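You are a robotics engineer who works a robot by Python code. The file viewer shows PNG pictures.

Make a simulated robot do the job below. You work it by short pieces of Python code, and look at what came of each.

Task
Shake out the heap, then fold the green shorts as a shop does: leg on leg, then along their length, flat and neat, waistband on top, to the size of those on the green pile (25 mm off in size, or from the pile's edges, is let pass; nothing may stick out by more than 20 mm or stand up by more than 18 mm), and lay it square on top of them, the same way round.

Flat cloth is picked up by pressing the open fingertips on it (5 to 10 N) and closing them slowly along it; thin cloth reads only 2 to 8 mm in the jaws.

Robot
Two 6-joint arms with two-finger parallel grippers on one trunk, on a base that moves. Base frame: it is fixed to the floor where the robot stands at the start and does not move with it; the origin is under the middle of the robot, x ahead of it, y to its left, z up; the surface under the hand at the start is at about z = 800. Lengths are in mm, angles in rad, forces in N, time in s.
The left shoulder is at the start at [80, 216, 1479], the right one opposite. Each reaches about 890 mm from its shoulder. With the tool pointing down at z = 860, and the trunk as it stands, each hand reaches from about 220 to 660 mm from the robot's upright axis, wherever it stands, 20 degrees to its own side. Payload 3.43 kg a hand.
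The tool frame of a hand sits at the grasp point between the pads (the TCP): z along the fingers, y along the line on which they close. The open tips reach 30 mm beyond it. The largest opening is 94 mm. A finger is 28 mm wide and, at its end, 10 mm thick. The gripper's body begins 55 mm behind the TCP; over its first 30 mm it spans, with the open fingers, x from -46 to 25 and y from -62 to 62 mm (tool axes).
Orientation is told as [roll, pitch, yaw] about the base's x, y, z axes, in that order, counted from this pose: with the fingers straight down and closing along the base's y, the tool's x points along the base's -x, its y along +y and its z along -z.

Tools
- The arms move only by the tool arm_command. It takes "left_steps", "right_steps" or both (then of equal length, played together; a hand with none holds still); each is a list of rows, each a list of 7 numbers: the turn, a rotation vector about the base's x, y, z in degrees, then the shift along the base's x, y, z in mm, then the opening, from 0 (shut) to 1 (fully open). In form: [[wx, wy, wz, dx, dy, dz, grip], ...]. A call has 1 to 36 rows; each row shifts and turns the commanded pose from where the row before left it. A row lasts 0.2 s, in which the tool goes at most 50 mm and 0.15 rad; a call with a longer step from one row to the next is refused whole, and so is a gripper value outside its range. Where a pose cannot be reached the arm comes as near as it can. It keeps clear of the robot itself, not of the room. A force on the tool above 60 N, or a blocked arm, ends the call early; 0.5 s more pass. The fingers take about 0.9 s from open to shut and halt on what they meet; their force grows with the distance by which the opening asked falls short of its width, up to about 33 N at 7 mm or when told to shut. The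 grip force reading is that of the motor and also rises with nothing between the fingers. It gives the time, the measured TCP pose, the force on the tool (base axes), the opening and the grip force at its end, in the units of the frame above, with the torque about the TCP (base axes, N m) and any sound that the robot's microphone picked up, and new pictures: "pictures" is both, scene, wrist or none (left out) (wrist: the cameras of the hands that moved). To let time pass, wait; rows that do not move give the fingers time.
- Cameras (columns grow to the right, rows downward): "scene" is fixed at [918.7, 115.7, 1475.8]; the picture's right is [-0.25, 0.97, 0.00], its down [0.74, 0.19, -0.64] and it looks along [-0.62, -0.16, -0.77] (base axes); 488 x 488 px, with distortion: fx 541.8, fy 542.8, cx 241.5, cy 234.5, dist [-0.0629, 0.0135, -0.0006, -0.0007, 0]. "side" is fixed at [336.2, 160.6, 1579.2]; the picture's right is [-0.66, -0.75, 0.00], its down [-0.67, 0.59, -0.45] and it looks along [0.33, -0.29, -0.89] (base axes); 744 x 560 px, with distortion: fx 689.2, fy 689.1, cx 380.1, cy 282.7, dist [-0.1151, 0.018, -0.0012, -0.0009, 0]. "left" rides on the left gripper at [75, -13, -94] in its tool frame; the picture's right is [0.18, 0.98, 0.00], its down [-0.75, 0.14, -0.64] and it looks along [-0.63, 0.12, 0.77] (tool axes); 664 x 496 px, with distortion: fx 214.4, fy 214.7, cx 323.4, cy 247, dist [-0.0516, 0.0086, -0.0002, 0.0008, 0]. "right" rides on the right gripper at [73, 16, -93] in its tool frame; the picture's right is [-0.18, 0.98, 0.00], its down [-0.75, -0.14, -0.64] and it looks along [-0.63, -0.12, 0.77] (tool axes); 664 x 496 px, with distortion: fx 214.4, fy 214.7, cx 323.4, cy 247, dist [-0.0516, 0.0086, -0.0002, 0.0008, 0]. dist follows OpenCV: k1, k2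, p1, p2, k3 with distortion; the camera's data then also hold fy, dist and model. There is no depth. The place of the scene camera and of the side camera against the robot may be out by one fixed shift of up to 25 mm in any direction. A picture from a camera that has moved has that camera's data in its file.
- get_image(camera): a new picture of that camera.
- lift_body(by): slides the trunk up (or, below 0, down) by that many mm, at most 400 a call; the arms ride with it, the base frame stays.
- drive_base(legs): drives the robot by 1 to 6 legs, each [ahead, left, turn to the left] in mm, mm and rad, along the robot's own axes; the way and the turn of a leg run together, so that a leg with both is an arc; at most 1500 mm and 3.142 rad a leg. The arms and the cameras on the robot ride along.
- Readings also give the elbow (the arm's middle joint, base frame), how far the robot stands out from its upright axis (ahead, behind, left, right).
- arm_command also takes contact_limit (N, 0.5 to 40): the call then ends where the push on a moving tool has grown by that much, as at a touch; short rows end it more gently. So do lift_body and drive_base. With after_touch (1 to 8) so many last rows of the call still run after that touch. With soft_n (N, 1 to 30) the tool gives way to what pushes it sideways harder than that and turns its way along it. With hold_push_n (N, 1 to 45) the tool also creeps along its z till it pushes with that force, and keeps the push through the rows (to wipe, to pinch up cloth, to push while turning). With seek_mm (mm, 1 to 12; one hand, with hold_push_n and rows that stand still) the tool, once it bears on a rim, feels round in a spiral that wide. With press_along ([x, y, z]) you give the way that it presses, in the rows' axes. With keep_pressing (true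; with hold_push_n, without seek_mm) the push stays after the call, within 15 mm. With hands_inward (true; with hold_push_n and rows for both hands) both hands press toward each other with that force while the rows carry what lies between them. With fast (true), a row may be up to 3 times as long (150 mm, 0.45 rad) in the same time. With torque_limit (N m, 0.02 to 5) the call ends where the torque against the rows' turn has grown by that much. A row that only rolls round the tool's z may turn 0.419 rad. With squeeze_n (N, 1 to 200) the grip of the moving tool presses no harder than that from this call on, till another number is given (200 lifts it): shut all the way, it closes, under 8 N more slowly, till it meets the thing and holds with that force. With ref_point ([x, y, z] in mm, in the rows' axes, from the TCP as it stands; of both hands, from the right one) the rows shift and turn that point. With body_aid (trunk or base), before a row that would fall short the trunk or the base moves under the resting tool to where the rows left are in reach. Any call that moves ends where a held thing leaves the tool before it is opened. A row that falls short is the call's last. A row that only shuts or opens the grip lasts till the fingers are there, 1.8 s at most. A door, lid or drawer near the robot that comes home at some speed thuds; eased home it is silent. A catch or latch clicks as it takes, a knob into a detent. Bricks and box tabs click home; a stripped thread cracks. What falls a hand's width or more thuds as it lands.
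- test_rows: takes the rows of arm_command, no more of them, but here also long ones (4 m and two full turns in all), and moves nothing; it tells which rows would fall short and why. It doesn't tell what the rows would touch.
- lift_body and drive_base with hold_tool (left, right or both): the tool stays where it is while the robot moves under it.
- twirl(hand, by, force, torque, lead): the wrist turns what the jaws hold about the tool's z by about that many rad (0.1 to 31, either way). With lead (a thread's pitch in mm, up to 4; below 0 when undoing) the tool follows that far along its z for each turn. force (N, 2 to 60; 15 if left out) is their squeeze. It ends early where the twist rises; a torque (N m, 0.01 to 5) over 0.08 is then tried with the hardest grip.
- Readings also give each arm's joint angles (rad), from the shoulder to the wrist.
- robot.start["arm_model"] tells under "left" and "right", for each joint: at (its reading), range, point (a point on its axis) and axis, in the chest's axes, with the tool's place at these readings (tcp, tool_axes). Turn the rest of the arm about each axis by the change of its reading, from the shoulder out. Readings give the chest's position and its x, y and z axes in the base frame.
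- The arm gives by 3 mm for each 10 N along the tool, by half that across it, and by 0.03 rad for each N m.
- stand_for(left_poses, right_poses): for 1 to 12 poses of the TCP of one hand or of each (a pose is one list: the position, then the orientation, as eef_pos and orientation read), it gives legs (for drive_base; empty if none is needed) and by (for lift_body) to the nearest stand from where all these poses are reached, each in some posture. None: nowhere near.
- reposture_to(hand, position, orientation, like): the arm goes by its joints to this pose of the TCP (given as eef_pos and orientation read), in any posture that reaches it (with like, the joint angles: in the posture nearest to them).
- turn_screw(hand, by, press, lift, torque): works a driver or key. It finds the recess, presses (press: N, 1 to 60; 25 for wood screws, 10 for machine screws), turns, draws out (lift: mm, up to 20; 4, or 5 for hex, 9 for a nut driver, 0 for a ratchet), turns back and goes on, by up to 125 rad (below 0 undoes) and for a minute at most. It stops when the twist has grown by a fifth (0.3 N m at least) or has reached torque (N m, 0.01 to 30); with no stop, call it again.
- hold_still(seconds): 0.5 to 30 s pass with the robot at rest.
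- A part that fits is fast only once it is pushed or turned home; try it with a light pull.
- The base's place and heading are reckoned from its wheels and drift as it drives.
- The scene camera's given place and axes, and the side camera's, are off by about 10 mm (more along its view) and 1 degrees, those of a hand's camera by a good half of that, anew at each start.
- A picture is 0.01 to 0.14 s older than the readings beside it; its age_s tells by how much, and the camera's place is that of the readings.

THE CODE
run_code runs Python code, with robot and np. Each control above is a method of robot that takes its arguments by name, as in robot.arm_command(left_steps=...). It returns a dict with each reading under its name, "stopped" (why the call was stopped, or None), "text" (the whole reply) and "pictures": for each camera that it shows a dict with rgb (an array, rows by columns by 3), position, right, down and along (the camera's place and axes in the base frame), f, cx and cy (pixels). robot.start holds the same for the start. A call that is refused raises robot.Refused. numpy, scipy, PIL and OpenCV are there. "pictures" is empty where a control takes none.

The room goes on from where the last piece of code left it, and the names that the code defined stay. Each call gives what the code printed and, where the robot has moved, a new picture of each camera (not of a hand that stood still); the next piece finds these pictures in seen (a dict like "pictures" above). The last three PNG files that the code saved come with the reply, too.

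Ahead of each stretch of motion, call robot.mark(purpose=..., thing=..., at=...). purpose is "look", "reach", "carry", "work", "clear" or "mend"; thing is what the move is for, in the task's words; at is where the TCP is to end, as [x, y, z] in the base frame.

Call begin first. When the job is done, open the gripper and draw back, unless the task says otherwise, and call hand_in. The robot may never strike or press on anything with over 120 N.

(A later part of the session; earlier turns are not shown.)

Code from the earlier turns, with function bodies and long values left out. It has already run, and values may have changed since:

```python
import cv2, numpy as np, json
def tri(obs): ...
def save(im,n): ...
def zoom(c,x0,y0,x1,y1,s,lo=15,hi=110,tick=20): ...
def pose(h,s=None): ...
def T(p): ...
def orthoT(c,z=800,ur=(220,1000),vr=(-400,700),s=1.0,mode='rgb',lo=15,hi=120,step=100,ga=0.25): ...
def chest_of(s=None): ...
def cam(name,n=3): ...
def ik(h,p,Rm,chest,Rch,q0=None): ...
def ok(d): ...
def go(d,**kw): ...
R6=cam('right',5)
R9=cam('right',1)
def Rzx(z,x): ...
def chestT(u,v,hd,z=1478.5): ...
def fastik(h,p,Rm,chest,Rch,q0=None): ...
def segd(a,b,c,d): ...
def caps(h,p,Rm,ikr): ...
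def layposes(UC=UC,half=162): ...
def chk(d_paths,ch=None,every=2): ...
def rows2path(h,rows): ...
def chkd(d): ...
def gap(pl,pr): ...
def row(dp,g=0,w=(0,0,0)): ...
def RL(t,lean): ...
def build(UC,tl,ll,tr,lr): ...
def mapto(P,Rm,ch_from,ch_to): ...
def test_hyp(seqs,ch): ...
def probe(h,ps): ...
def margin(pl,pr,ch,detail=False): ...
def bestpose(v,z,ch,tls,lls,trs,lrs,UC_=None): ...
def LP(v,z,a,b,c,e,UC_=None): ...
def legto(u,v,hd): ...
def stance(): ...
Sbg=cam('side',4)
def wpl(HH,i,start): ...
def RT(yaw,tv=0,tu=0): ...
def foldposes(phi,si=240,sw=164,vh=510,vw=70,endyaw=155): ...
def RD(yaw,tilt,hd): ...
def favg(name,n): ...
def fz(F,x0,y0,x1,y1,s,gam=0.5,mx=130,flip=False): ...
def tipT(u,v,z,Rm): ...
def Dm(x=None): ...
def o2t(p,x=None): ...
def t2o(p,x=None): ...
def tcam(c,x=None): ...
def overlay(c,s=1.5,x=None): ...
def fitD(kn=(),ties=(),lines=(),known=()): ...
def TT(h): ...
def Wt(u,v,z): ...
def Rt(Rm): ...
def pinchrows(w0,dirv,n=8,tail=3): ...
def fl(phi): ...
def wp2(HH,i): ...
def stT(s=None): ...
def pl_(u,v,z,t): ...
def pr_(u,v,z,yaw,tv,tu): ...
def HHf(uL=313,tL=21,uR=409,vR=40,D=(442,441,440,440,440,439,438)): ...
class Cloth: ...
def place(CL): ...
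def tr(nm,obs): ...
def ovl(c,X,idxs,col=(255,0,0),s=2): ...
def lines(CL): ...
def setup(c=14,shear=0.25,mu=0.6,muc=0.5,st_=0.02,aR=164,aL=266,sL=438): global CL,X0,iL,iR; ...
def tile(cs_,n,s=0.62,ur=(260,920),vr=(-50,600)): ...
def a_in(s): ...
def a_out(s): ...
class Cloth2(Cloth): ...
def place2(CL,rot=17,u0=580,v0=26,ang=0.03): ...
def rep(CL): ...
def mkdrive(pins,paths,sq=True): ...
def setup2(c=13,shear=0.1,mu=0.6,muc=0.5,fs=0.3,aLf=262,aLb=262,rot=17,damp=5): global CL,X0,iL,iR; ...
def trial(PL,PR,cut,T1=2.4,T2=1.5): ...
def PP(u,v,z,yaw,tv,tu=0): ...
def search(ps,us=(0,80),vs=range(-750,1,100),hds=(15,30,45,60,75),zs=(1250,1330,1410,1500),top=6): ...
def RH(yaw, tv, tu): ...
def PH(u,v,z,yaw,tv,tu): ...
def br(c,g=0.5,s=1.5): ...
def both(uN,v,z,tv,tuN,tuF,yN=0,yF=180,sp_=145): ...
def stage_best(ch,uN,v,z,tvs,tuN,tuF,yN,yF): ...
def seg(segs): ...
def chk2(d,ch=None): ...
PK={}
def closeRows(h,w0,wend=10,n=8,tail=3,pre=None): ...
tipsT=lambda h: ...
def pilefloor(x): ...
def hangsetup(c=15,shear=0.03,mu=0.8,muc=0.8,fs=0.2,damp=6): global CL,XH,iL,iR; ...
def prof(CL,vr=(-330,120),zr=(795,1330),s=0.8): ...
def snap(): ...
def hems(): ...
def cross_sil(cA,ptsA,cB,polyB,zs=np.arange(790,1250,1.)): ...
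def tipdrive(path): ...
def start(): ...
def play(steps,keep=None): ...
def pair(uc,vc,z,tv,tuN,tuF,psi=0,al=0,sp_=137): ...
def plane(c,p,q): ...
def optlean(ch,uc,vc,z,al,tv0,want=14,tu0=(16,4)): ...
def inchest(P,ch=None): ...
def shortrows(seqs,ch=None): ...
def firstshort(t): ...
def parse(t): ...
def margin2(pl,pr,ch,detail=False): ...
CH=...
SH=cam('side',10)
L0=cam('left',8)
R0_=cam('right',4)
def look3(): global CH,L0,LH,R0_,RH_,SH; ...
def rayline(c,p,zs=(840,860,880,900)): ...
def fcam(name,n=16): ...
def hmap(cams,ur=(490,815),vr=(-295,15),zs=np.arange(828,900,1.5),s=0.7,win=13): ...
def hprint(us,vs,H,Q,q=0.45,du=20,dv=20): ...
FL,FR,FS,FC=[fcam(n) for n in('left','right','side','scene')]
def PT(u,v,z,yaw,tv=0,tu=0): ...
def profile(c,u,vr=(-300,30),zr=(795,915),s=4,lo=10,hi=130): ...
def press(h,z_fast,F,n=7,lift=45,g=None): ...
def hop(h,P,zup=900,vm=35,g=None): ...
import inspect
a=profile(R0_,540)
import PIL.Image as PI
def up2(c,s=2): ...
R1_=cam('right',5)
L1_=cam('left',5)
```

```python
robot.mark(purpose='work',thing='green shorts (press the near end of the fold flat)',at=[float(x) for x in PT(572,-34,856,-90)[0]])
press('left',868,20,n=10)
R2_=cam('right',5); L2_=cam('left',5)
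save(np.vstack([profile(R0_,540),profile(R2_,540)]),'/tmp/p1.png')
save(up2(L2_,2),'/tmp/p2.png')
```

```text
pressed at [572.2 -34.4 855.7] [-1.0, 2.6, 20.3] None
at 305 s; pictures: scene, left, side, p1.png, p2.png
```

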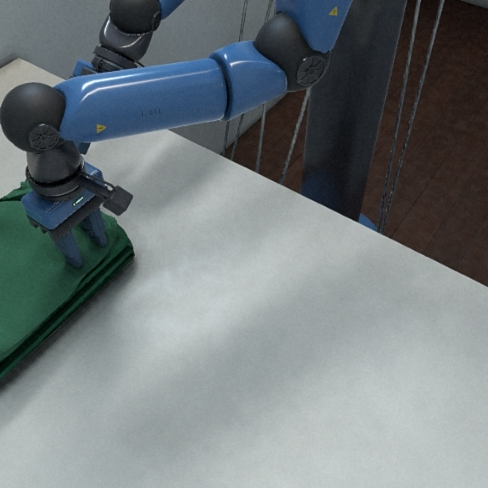

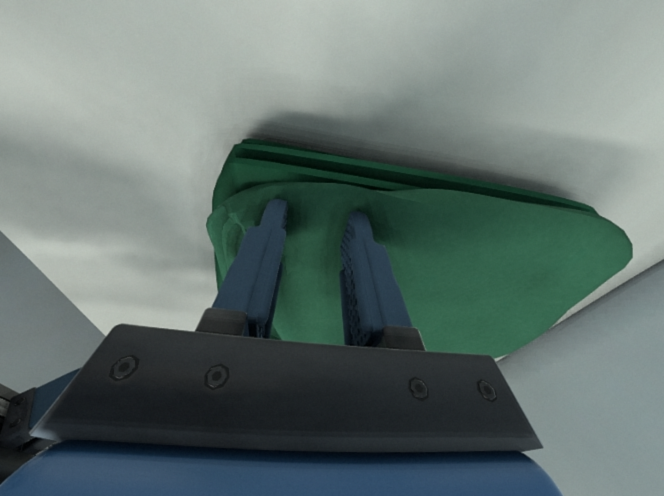

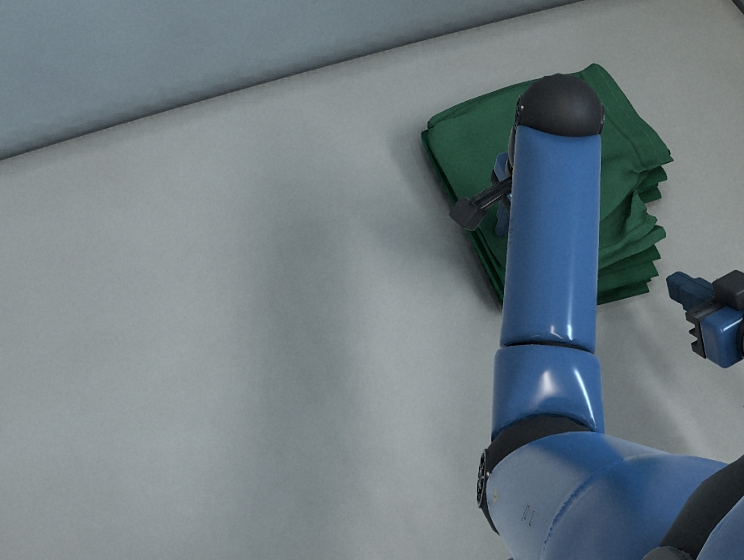

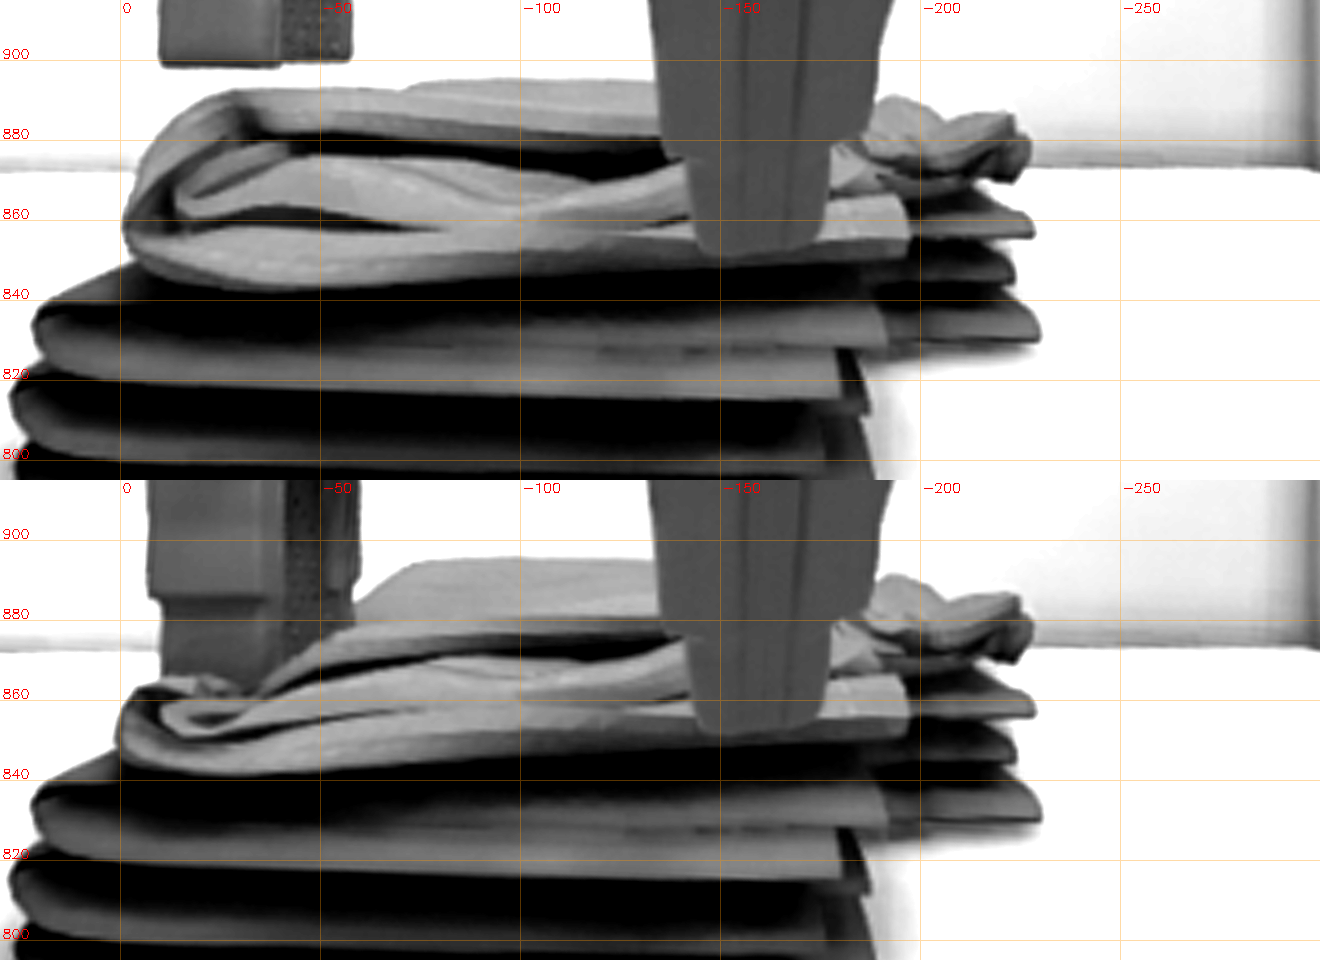

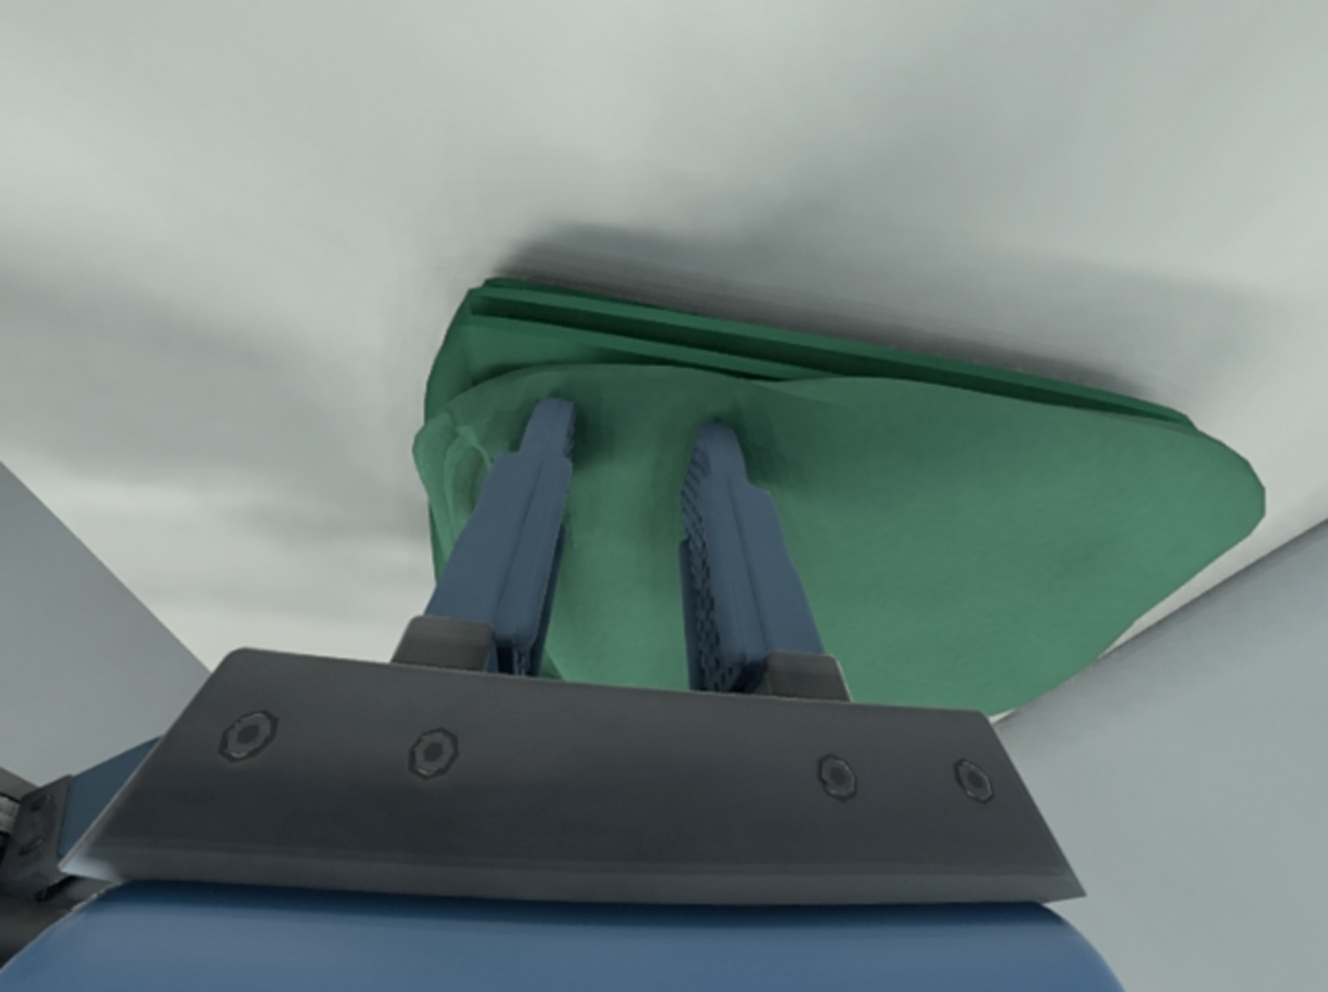

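```python
robot.mark(purpose='work',thing='green shorts (press the hip edge flat)',at=[float(x) for x in PT(590,-75,905,-90)[0]])
hop('left',PT(585,-72,912,-90),zup=912)
look3()
save(np.vstack([profile(R1_,540),profile(R0_,540)]),'/tmp/p1.png')
save(up2(L0,2),'/tmp/p2.png')
```

```text
4 rows: every row is in reach
left W [ 533.9 -259.6  932.6] T [591.4 -52.1 932.6] o [ 0.    0.01 -1.92] F [-0.2, 2.3, -0.4] w 35.6 gf 0.1 q [-0.15  0.28  0.    1.57 -0.01 -1.84 -1.03]
right W [ 357.  -305.5  904. ] T [ 442.5 -158.   904. ] o [-0.15 -0.83 -0.14] F [4.1, -2.1, 1.5] w 0.0 gf 25.9 q [-0.64 -0.28  0.    1.88 -0.25 -0.8   0.21]
base [44.9, -17.1, -0.734] chest [44.7, -17.4, 1426.2] t 308.6
[584.6 -71.6 902.6] [ 455.6 -174.3  883.9]
at 309 s; pictures: scene, left, side, p1.png, p2.png
```

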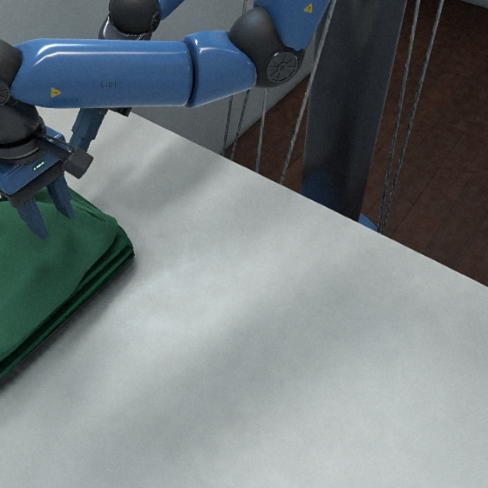

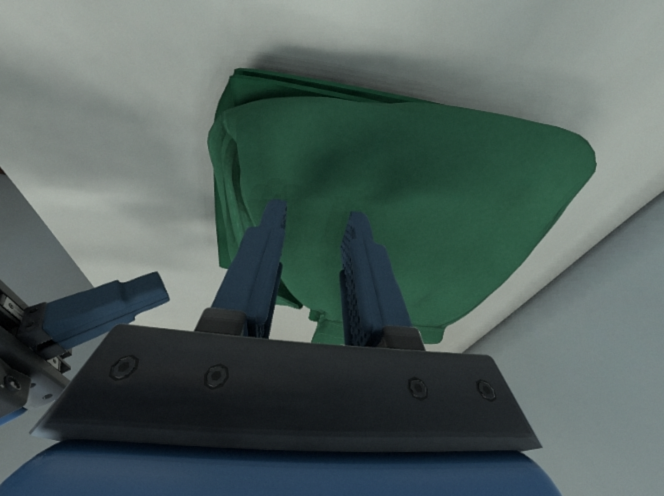

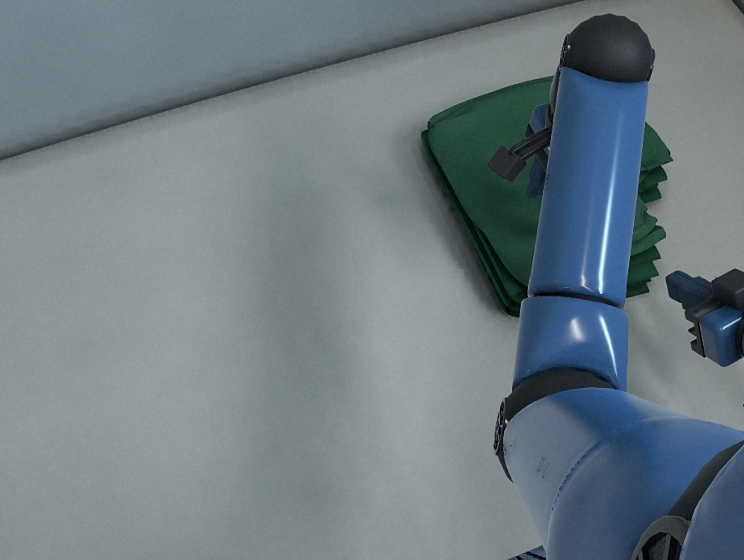

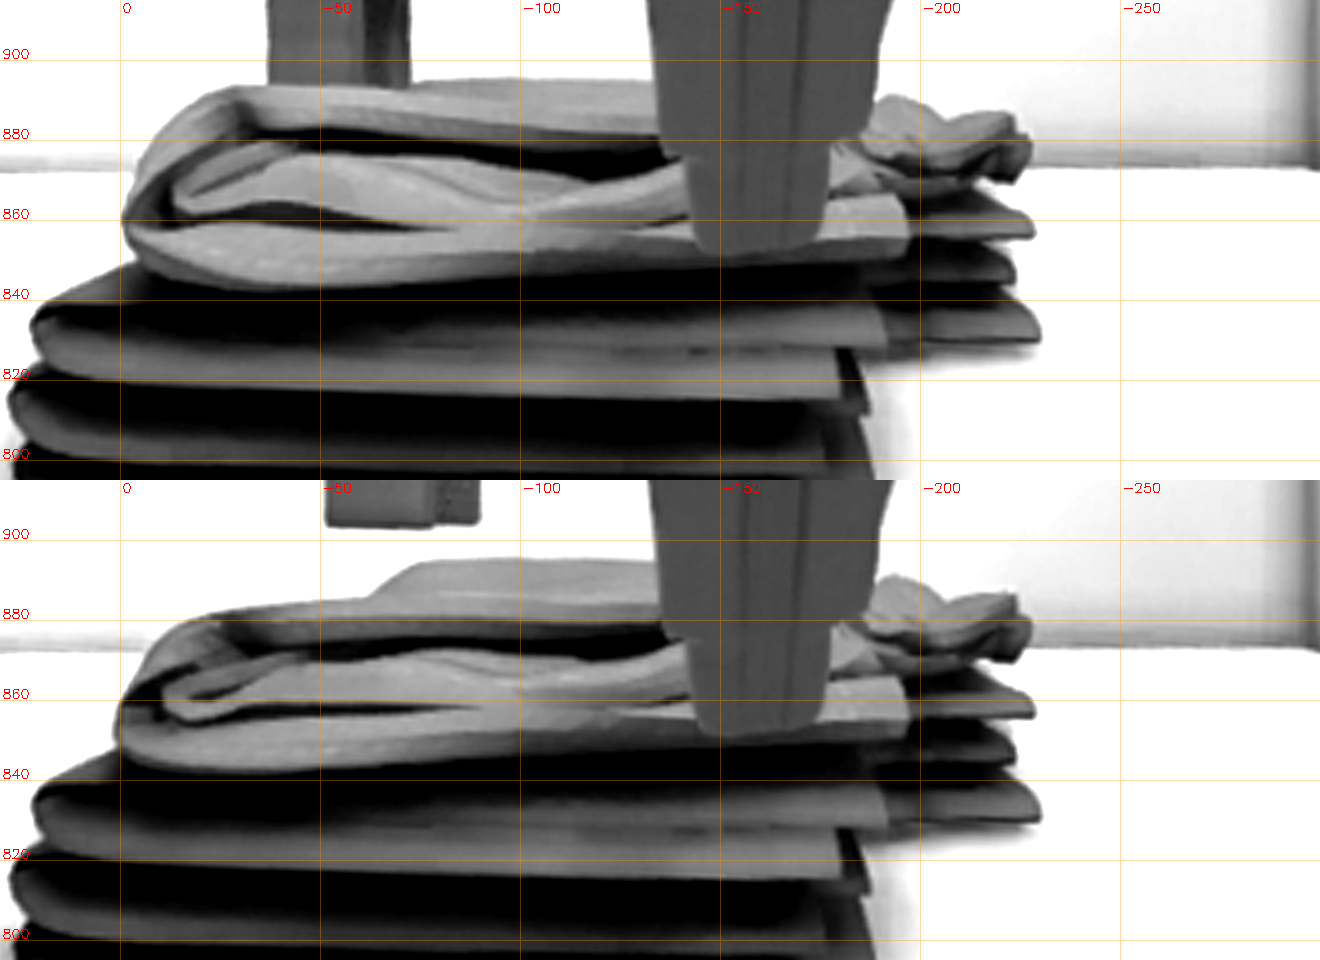

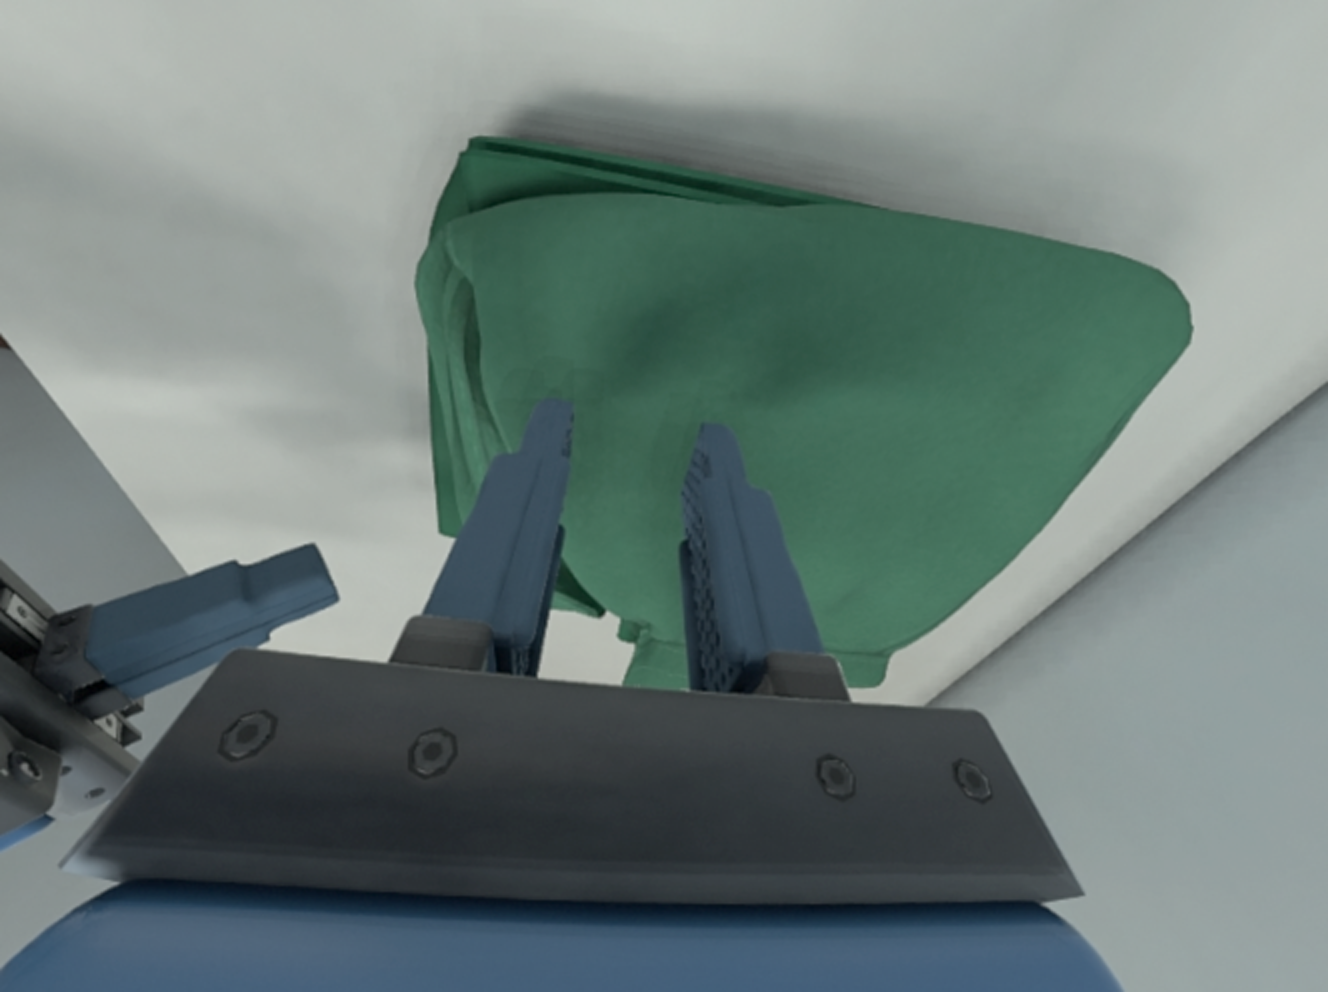

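```python
RP3=R0_
robot.mark(purpose='work',thing='green shorts (press the hip edge flat)',at=[float(x) for x in PT(585,-72,856,-90)[0]])
press('left',868,20,n=8)
R2_=cam('right',5); L2_=cam('left',5)
save(np.vstack([profile(RP3,540),profile(R2_,540)]),'/tmp/p1.png')
for P in [PT(600,-130,900,-90),PT(610,-140,860,-90),PT(760,-80,860,-90),PT(760,-130,860,-90),PT(755,-60,860,-90),PT(755,-60,860,-90,0,15)]:
    print(T(P[0]).round(), margin2(P,pose('right'),chest_of(),True))
```

```text
pressed at [585.7 -72.1 856.4] [-1.0, 1.4, 18.6] None
[ 608. -110.  930.] (28, {'leftj5': 43, 'rightcol0': 28})
[ 618. -120.  890.] (28, {'rightcol0': 28})
[767. -56. 890.] (-999, {'left': 'reach'})
[ 768. -106.  890.] (-999, {'left': 'reach'})
[762. -36. 890.] (-999, {'left': 'reach'})
[754. -37. 889.] (28, {'rightcol0': 28})
at 318 s; pictures: scene, left, side, p1.png
```

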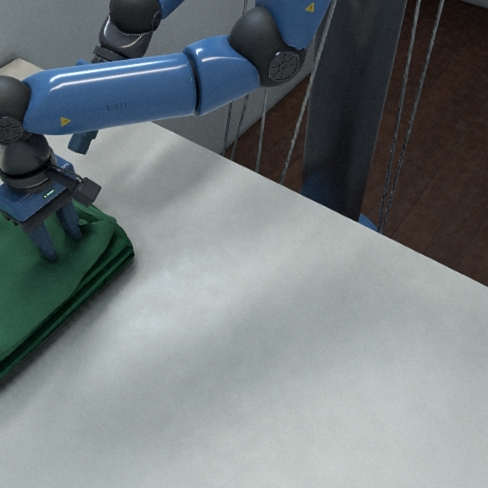

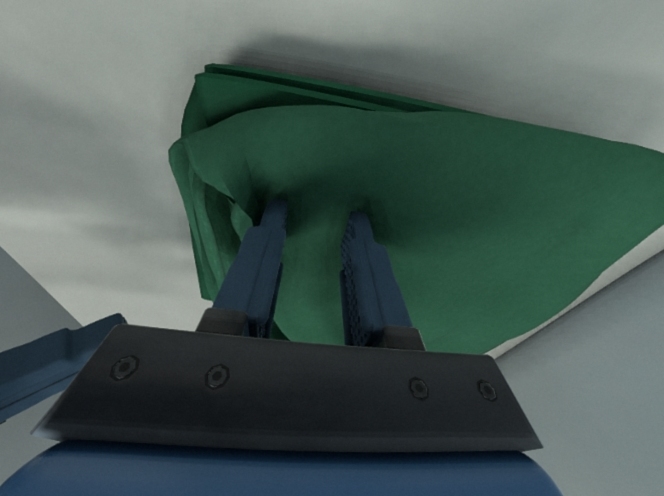

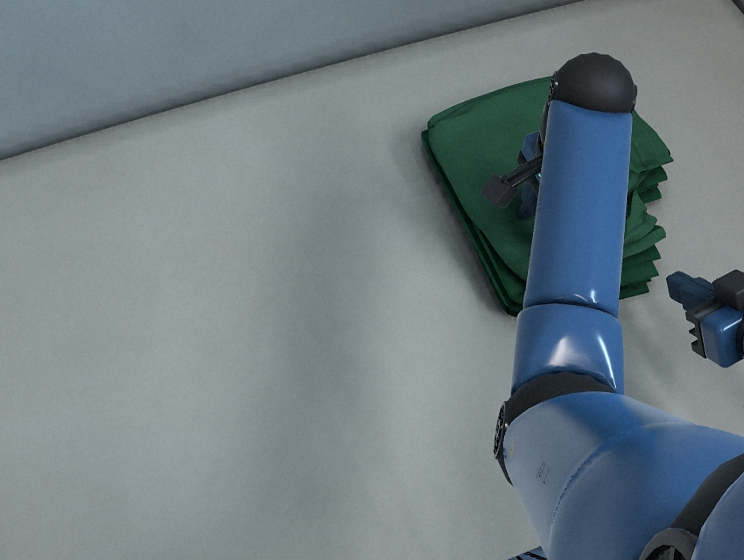

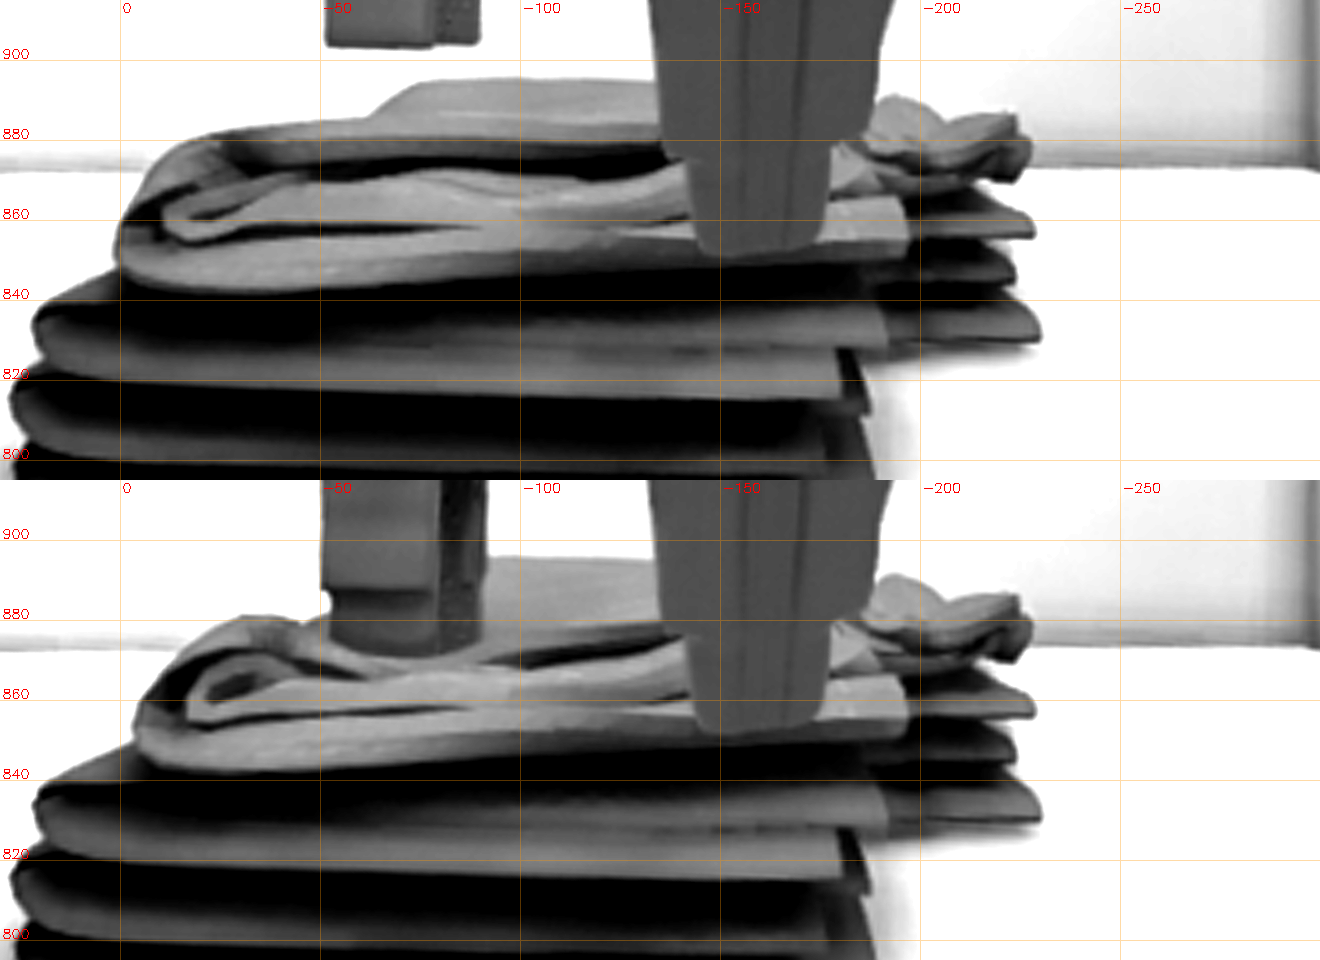

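```python
look3()
save(zoom(SH,560,110,700,320,5,15,110),'/tmp/p1.png')
save(zoom(R0_,200,120,470,300,5,15,130),'/tmp/p2.png')
for P in [PT(605,-140,860,-90),PT(648,-210,860,-90),PT(640,-255,860,-90),PT(640,-255,910,-90),PT(760,-80,860,-90,0,15),PT(760,-130,860,-90,0,15),PT(760,-130,860,-90,0,22),PT(755,-40,860,-90,0,10)]:
    print(T(P[0]).round(), margin2(P,pose('right'),chest_of(),True))
```

```text
[585.7 -72.1 856.4] [ 454.1 -173.9  884.3]
[ 613. -120.  890.] (28, {'rightcol0': 28})
[ 658. -189.  890.] (28, {'rightcol0': 28})
[ 651. -234.  890.] (-999, {'left': 'reach'})
[ 651. -234.  940.] (28, {'rightcol0': 28})
[759. -56. 889.] (28, {'rightcol0': 28})
[ 760. -106.  889.] (28, {'rightcol0': 28})
[ 757. -106.  888.] (28, {'rightcol0': 28})
[756. -16. 890.] (28, {'rightcol0': 28})
at 333 s; pictures: p1.png, p2.png
```

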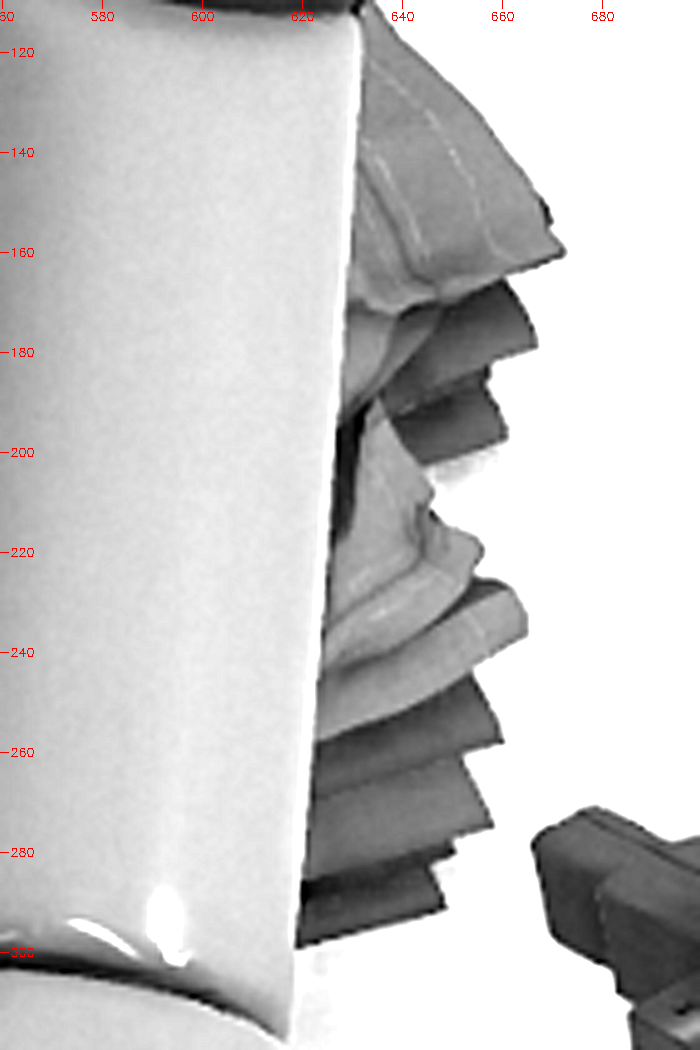

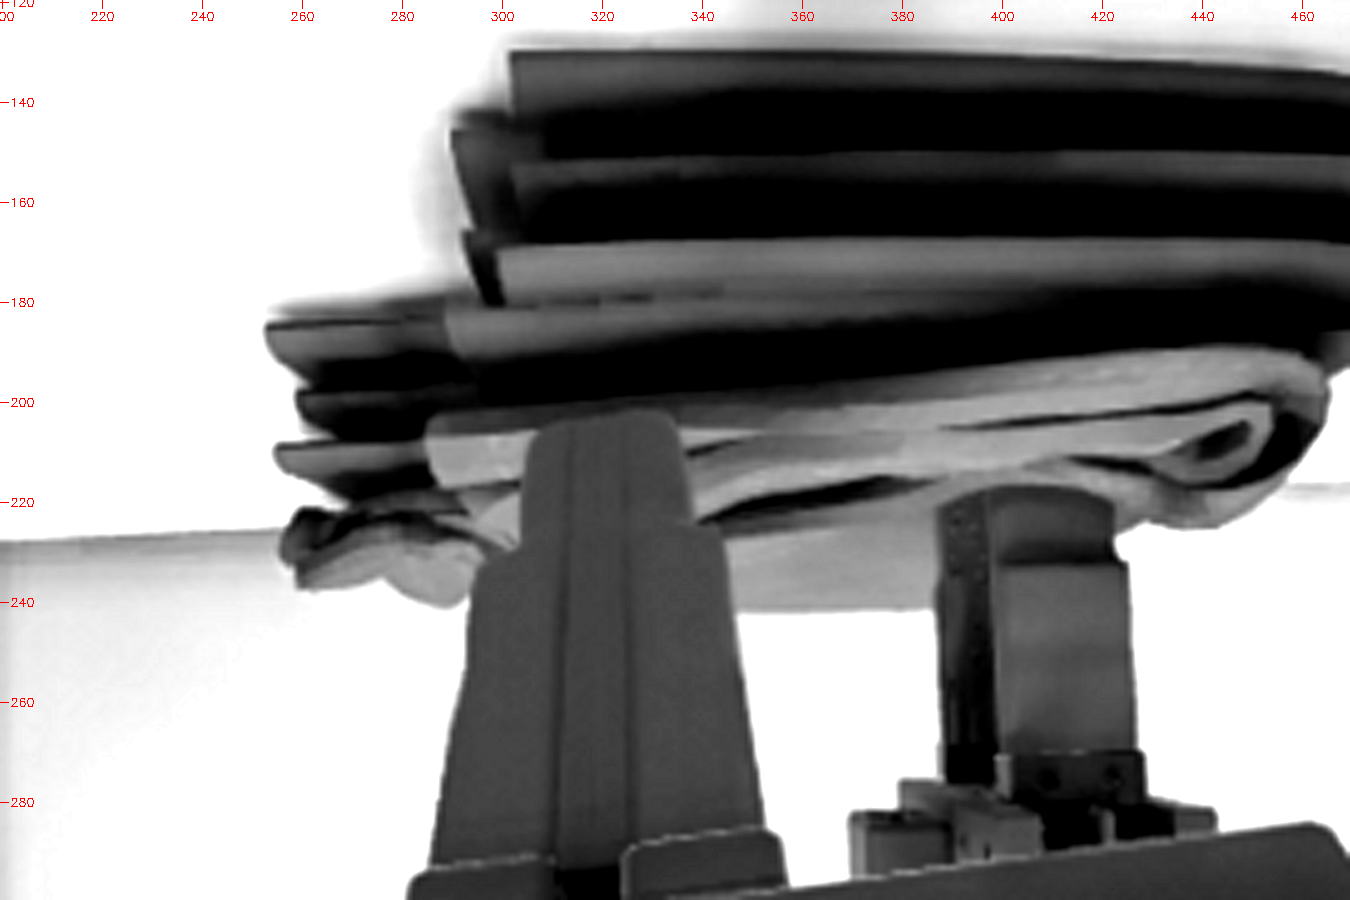

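```python
print(PK)
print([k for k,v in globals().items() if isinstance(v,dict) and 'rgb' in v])
for k,v in list(globals().items()):
    if isinstance(v,dict) and 'rgb' in v and 'position' in v: print(k,T(np.array(v['position'])).round(),v['rgb'].shape[1],end=' | ')
print()
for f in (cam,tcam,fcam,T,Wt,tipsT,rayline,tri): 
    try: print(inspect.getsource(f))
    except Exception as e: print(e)
```

```text
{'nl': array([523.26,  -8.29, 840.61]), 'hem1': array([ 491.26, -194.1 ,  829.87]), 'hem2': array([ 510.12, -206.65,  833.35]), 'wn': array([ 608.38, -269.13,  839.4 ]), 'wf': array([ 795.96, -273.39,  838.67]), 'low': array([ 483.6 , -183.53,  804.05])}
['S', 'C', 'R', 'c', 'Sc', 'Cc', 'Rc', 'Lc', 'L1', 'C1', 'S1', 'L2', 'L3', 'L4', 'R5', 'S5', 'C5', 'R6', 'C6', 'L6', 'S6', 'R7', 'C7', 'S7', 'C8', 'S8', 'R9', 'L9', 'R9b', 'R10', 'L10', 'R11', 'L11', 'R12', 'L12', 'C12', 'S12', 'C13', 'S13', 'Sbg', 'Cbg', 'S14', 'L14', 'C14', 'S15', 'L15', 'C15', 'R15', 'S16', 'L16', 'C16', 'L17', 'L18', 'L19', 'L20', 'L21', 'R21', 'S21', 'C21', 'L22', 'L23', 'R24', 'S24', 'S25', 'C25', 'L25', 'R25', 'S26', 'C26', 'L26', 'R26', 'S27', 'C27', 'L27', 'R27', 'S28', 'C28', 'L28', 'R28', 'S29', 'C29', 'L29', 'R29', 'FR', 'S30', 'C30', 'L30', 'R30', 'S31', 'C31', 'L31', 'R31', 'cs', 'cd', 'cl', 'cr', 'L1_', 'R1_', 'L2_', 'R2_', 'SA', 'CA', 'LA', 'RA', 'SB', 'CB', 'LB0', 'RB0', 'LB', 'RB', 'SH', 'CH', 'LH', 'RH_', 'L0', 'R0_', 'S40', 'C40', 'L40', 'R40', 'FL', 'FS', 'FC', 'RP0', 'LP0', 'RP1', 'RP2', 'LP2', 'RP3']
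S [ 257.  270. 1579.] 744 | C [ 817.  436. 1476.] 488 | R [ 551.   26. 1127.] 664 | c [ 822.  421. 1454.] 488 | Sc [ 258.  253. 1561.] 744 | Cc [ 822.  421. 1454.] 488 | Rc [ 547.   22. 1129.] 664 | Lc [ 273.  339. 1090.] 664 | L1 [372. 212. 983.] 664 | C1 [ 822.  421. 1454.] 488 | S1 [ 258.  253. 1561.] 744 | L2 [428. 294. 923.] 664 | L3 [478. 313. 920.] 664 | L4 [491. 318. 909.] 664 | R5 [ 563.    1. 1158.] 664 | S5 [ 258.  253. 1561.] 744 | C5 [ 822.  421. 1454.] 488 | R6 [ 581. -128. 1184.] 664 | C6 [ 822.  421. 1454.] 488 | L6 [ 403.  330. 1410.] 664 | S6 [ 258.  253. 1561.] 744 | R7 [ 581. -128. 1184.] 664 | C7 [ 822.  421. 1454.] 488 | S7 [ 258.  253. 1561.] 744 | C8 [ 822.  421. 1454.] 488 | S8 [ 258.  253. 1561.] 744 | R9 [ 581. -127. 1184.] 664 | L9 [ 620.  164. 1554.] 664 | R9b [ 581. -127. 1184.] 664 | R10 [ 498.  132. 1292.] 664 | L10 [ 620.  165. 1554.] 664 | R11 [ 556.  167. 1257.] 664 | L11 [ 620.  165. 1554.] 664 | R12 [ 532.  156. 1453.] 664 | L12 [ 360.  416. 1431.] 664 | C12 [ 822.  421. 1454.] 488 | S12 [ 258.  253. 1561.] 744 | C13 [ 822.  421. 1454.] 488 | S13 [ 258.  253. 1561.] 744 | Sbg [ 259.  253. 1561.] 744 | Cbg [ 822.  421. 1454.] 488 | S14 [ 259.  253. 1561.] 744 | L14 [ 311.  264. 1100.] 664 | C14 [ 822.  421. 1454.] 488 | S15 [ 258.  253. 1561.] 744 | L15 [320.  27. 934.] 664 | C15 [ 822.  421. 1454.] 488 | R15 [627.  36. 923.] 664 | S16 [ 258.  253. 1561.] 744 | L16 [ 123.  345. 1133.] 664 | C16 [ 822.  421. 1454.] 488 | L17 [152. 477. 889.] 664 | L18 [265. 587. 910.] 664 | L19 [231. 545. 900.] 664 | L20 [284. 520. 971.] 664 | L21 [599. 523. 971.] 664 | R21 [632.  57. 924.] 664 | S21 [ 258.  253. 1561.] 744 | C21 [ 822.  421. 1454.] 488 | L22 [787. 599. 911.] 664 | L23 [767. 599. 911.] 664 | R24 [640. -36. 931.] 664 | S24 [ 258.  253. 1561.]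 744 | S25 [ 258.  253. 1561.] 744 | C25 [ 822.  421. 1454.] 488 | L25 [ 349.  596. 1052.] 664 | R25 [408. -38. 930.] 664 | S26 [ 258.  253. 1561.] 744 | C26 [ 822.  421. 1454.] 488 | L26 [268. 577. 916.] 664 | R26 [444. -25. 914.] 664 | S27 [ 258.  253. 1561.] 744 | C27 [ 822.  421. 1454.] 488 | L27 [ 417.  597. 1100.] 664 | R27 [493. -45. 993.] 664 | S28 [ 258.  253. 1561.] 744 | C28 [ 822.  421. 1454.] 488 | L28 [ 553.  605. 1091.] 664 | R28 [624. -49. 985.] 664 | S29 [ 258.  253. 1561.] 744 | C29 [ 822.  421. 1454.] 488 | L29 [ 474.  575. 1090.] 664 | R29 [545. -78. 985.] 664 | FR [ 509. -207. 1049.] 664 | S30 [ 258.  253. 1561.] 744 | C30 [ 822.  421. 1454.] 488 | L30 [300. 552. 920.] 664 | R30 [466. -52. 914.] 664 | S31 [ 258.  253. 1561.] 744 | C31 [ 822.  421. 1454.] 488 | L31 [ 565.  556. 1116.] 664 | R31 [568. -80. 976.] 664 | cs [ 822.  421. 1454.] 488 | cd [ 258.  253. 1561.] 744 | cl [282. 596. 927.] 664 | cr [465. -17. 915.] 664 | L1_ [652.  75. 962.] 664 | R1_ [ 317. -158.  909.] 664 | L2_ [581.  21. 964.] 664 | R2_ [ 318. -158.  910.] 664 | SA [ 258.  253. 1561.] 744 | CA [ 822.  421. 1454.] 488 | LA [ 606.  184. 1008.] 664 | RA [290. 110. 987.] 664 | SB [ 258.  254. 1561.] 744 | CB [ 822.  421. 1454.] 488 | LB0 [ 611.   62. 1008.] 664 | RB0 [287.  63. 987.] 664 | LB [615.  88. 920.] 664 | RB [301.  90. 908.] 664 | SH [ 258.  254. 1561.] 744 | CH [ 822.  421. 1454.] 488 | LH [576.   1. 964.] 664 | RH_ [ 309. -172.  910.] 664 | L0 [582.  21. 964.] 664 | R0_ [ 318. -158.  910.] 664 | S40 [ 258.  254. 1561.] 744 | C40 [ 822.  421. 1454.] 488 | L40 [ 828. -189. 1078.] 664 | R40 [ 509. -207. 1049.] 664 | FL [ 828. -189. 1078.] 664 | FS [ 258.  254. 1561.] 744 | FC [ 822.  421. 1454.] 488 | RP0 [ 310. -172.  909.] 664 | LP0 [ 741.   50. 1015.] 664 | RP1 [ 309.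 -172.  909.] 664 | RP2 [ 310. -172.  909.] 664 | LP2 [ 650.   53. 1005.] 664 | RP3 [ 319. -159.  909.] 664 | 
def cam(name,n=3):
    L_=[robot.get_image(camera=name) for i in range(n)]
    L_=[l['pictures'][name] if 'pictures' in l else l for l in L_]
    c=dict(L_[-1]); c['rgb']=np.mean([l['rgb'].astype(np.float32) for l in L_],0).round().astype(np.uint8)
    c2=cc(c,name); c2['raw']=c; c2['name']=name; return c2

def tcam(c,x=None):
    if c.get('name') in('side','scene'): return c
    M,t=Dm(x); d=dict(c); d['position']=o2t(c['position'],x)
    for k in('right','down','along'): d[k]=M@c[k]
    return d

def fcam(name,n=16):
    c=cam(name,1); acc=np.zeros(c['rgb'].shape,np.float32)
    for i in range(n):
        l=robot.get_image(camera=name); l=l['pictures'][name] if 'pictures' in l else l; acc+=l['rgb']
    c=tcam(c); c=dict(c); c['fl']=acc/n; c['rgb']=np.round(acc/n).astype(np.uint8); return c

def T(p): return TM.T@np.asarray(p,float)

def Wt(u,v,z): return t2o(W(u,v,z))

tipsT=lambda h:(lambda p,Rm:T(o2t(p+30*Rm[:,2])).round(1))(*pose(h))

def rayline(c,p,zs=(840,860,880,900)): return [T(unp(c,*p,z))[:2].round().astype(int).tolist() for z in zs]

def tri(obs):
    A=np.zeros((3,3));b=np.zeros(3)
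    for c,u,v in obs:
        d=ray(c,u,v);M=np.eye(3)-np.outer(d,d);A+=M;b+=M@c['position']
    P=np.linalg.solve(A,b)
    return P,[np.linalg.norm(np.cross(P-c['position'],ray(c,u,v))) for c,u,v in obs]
at 333 s; pictures: none, as the robot has not moved
```

```python
kw=dict(ur=(460,830),vr=(-310,40),s=2.4,mode='enh',step=50,lo=15,hi=110)
save(np.hstack([orthoT(Sbg,836,**kw),orthoT(FS,856,**kw)]),'/tmp/p1.png')
save(np.hstack([orthoT(FR,856,**kw),orthoT(FL,856,**kw)]),'/tmp/p2.png')
save(np.hstack([orthoT(R9,836,**kw),orthoT(R6,836,**kw)]),'/tmp/p3.png')
```

```text
at 333 s; pictures: p1.png, p2.png, p3.png
```

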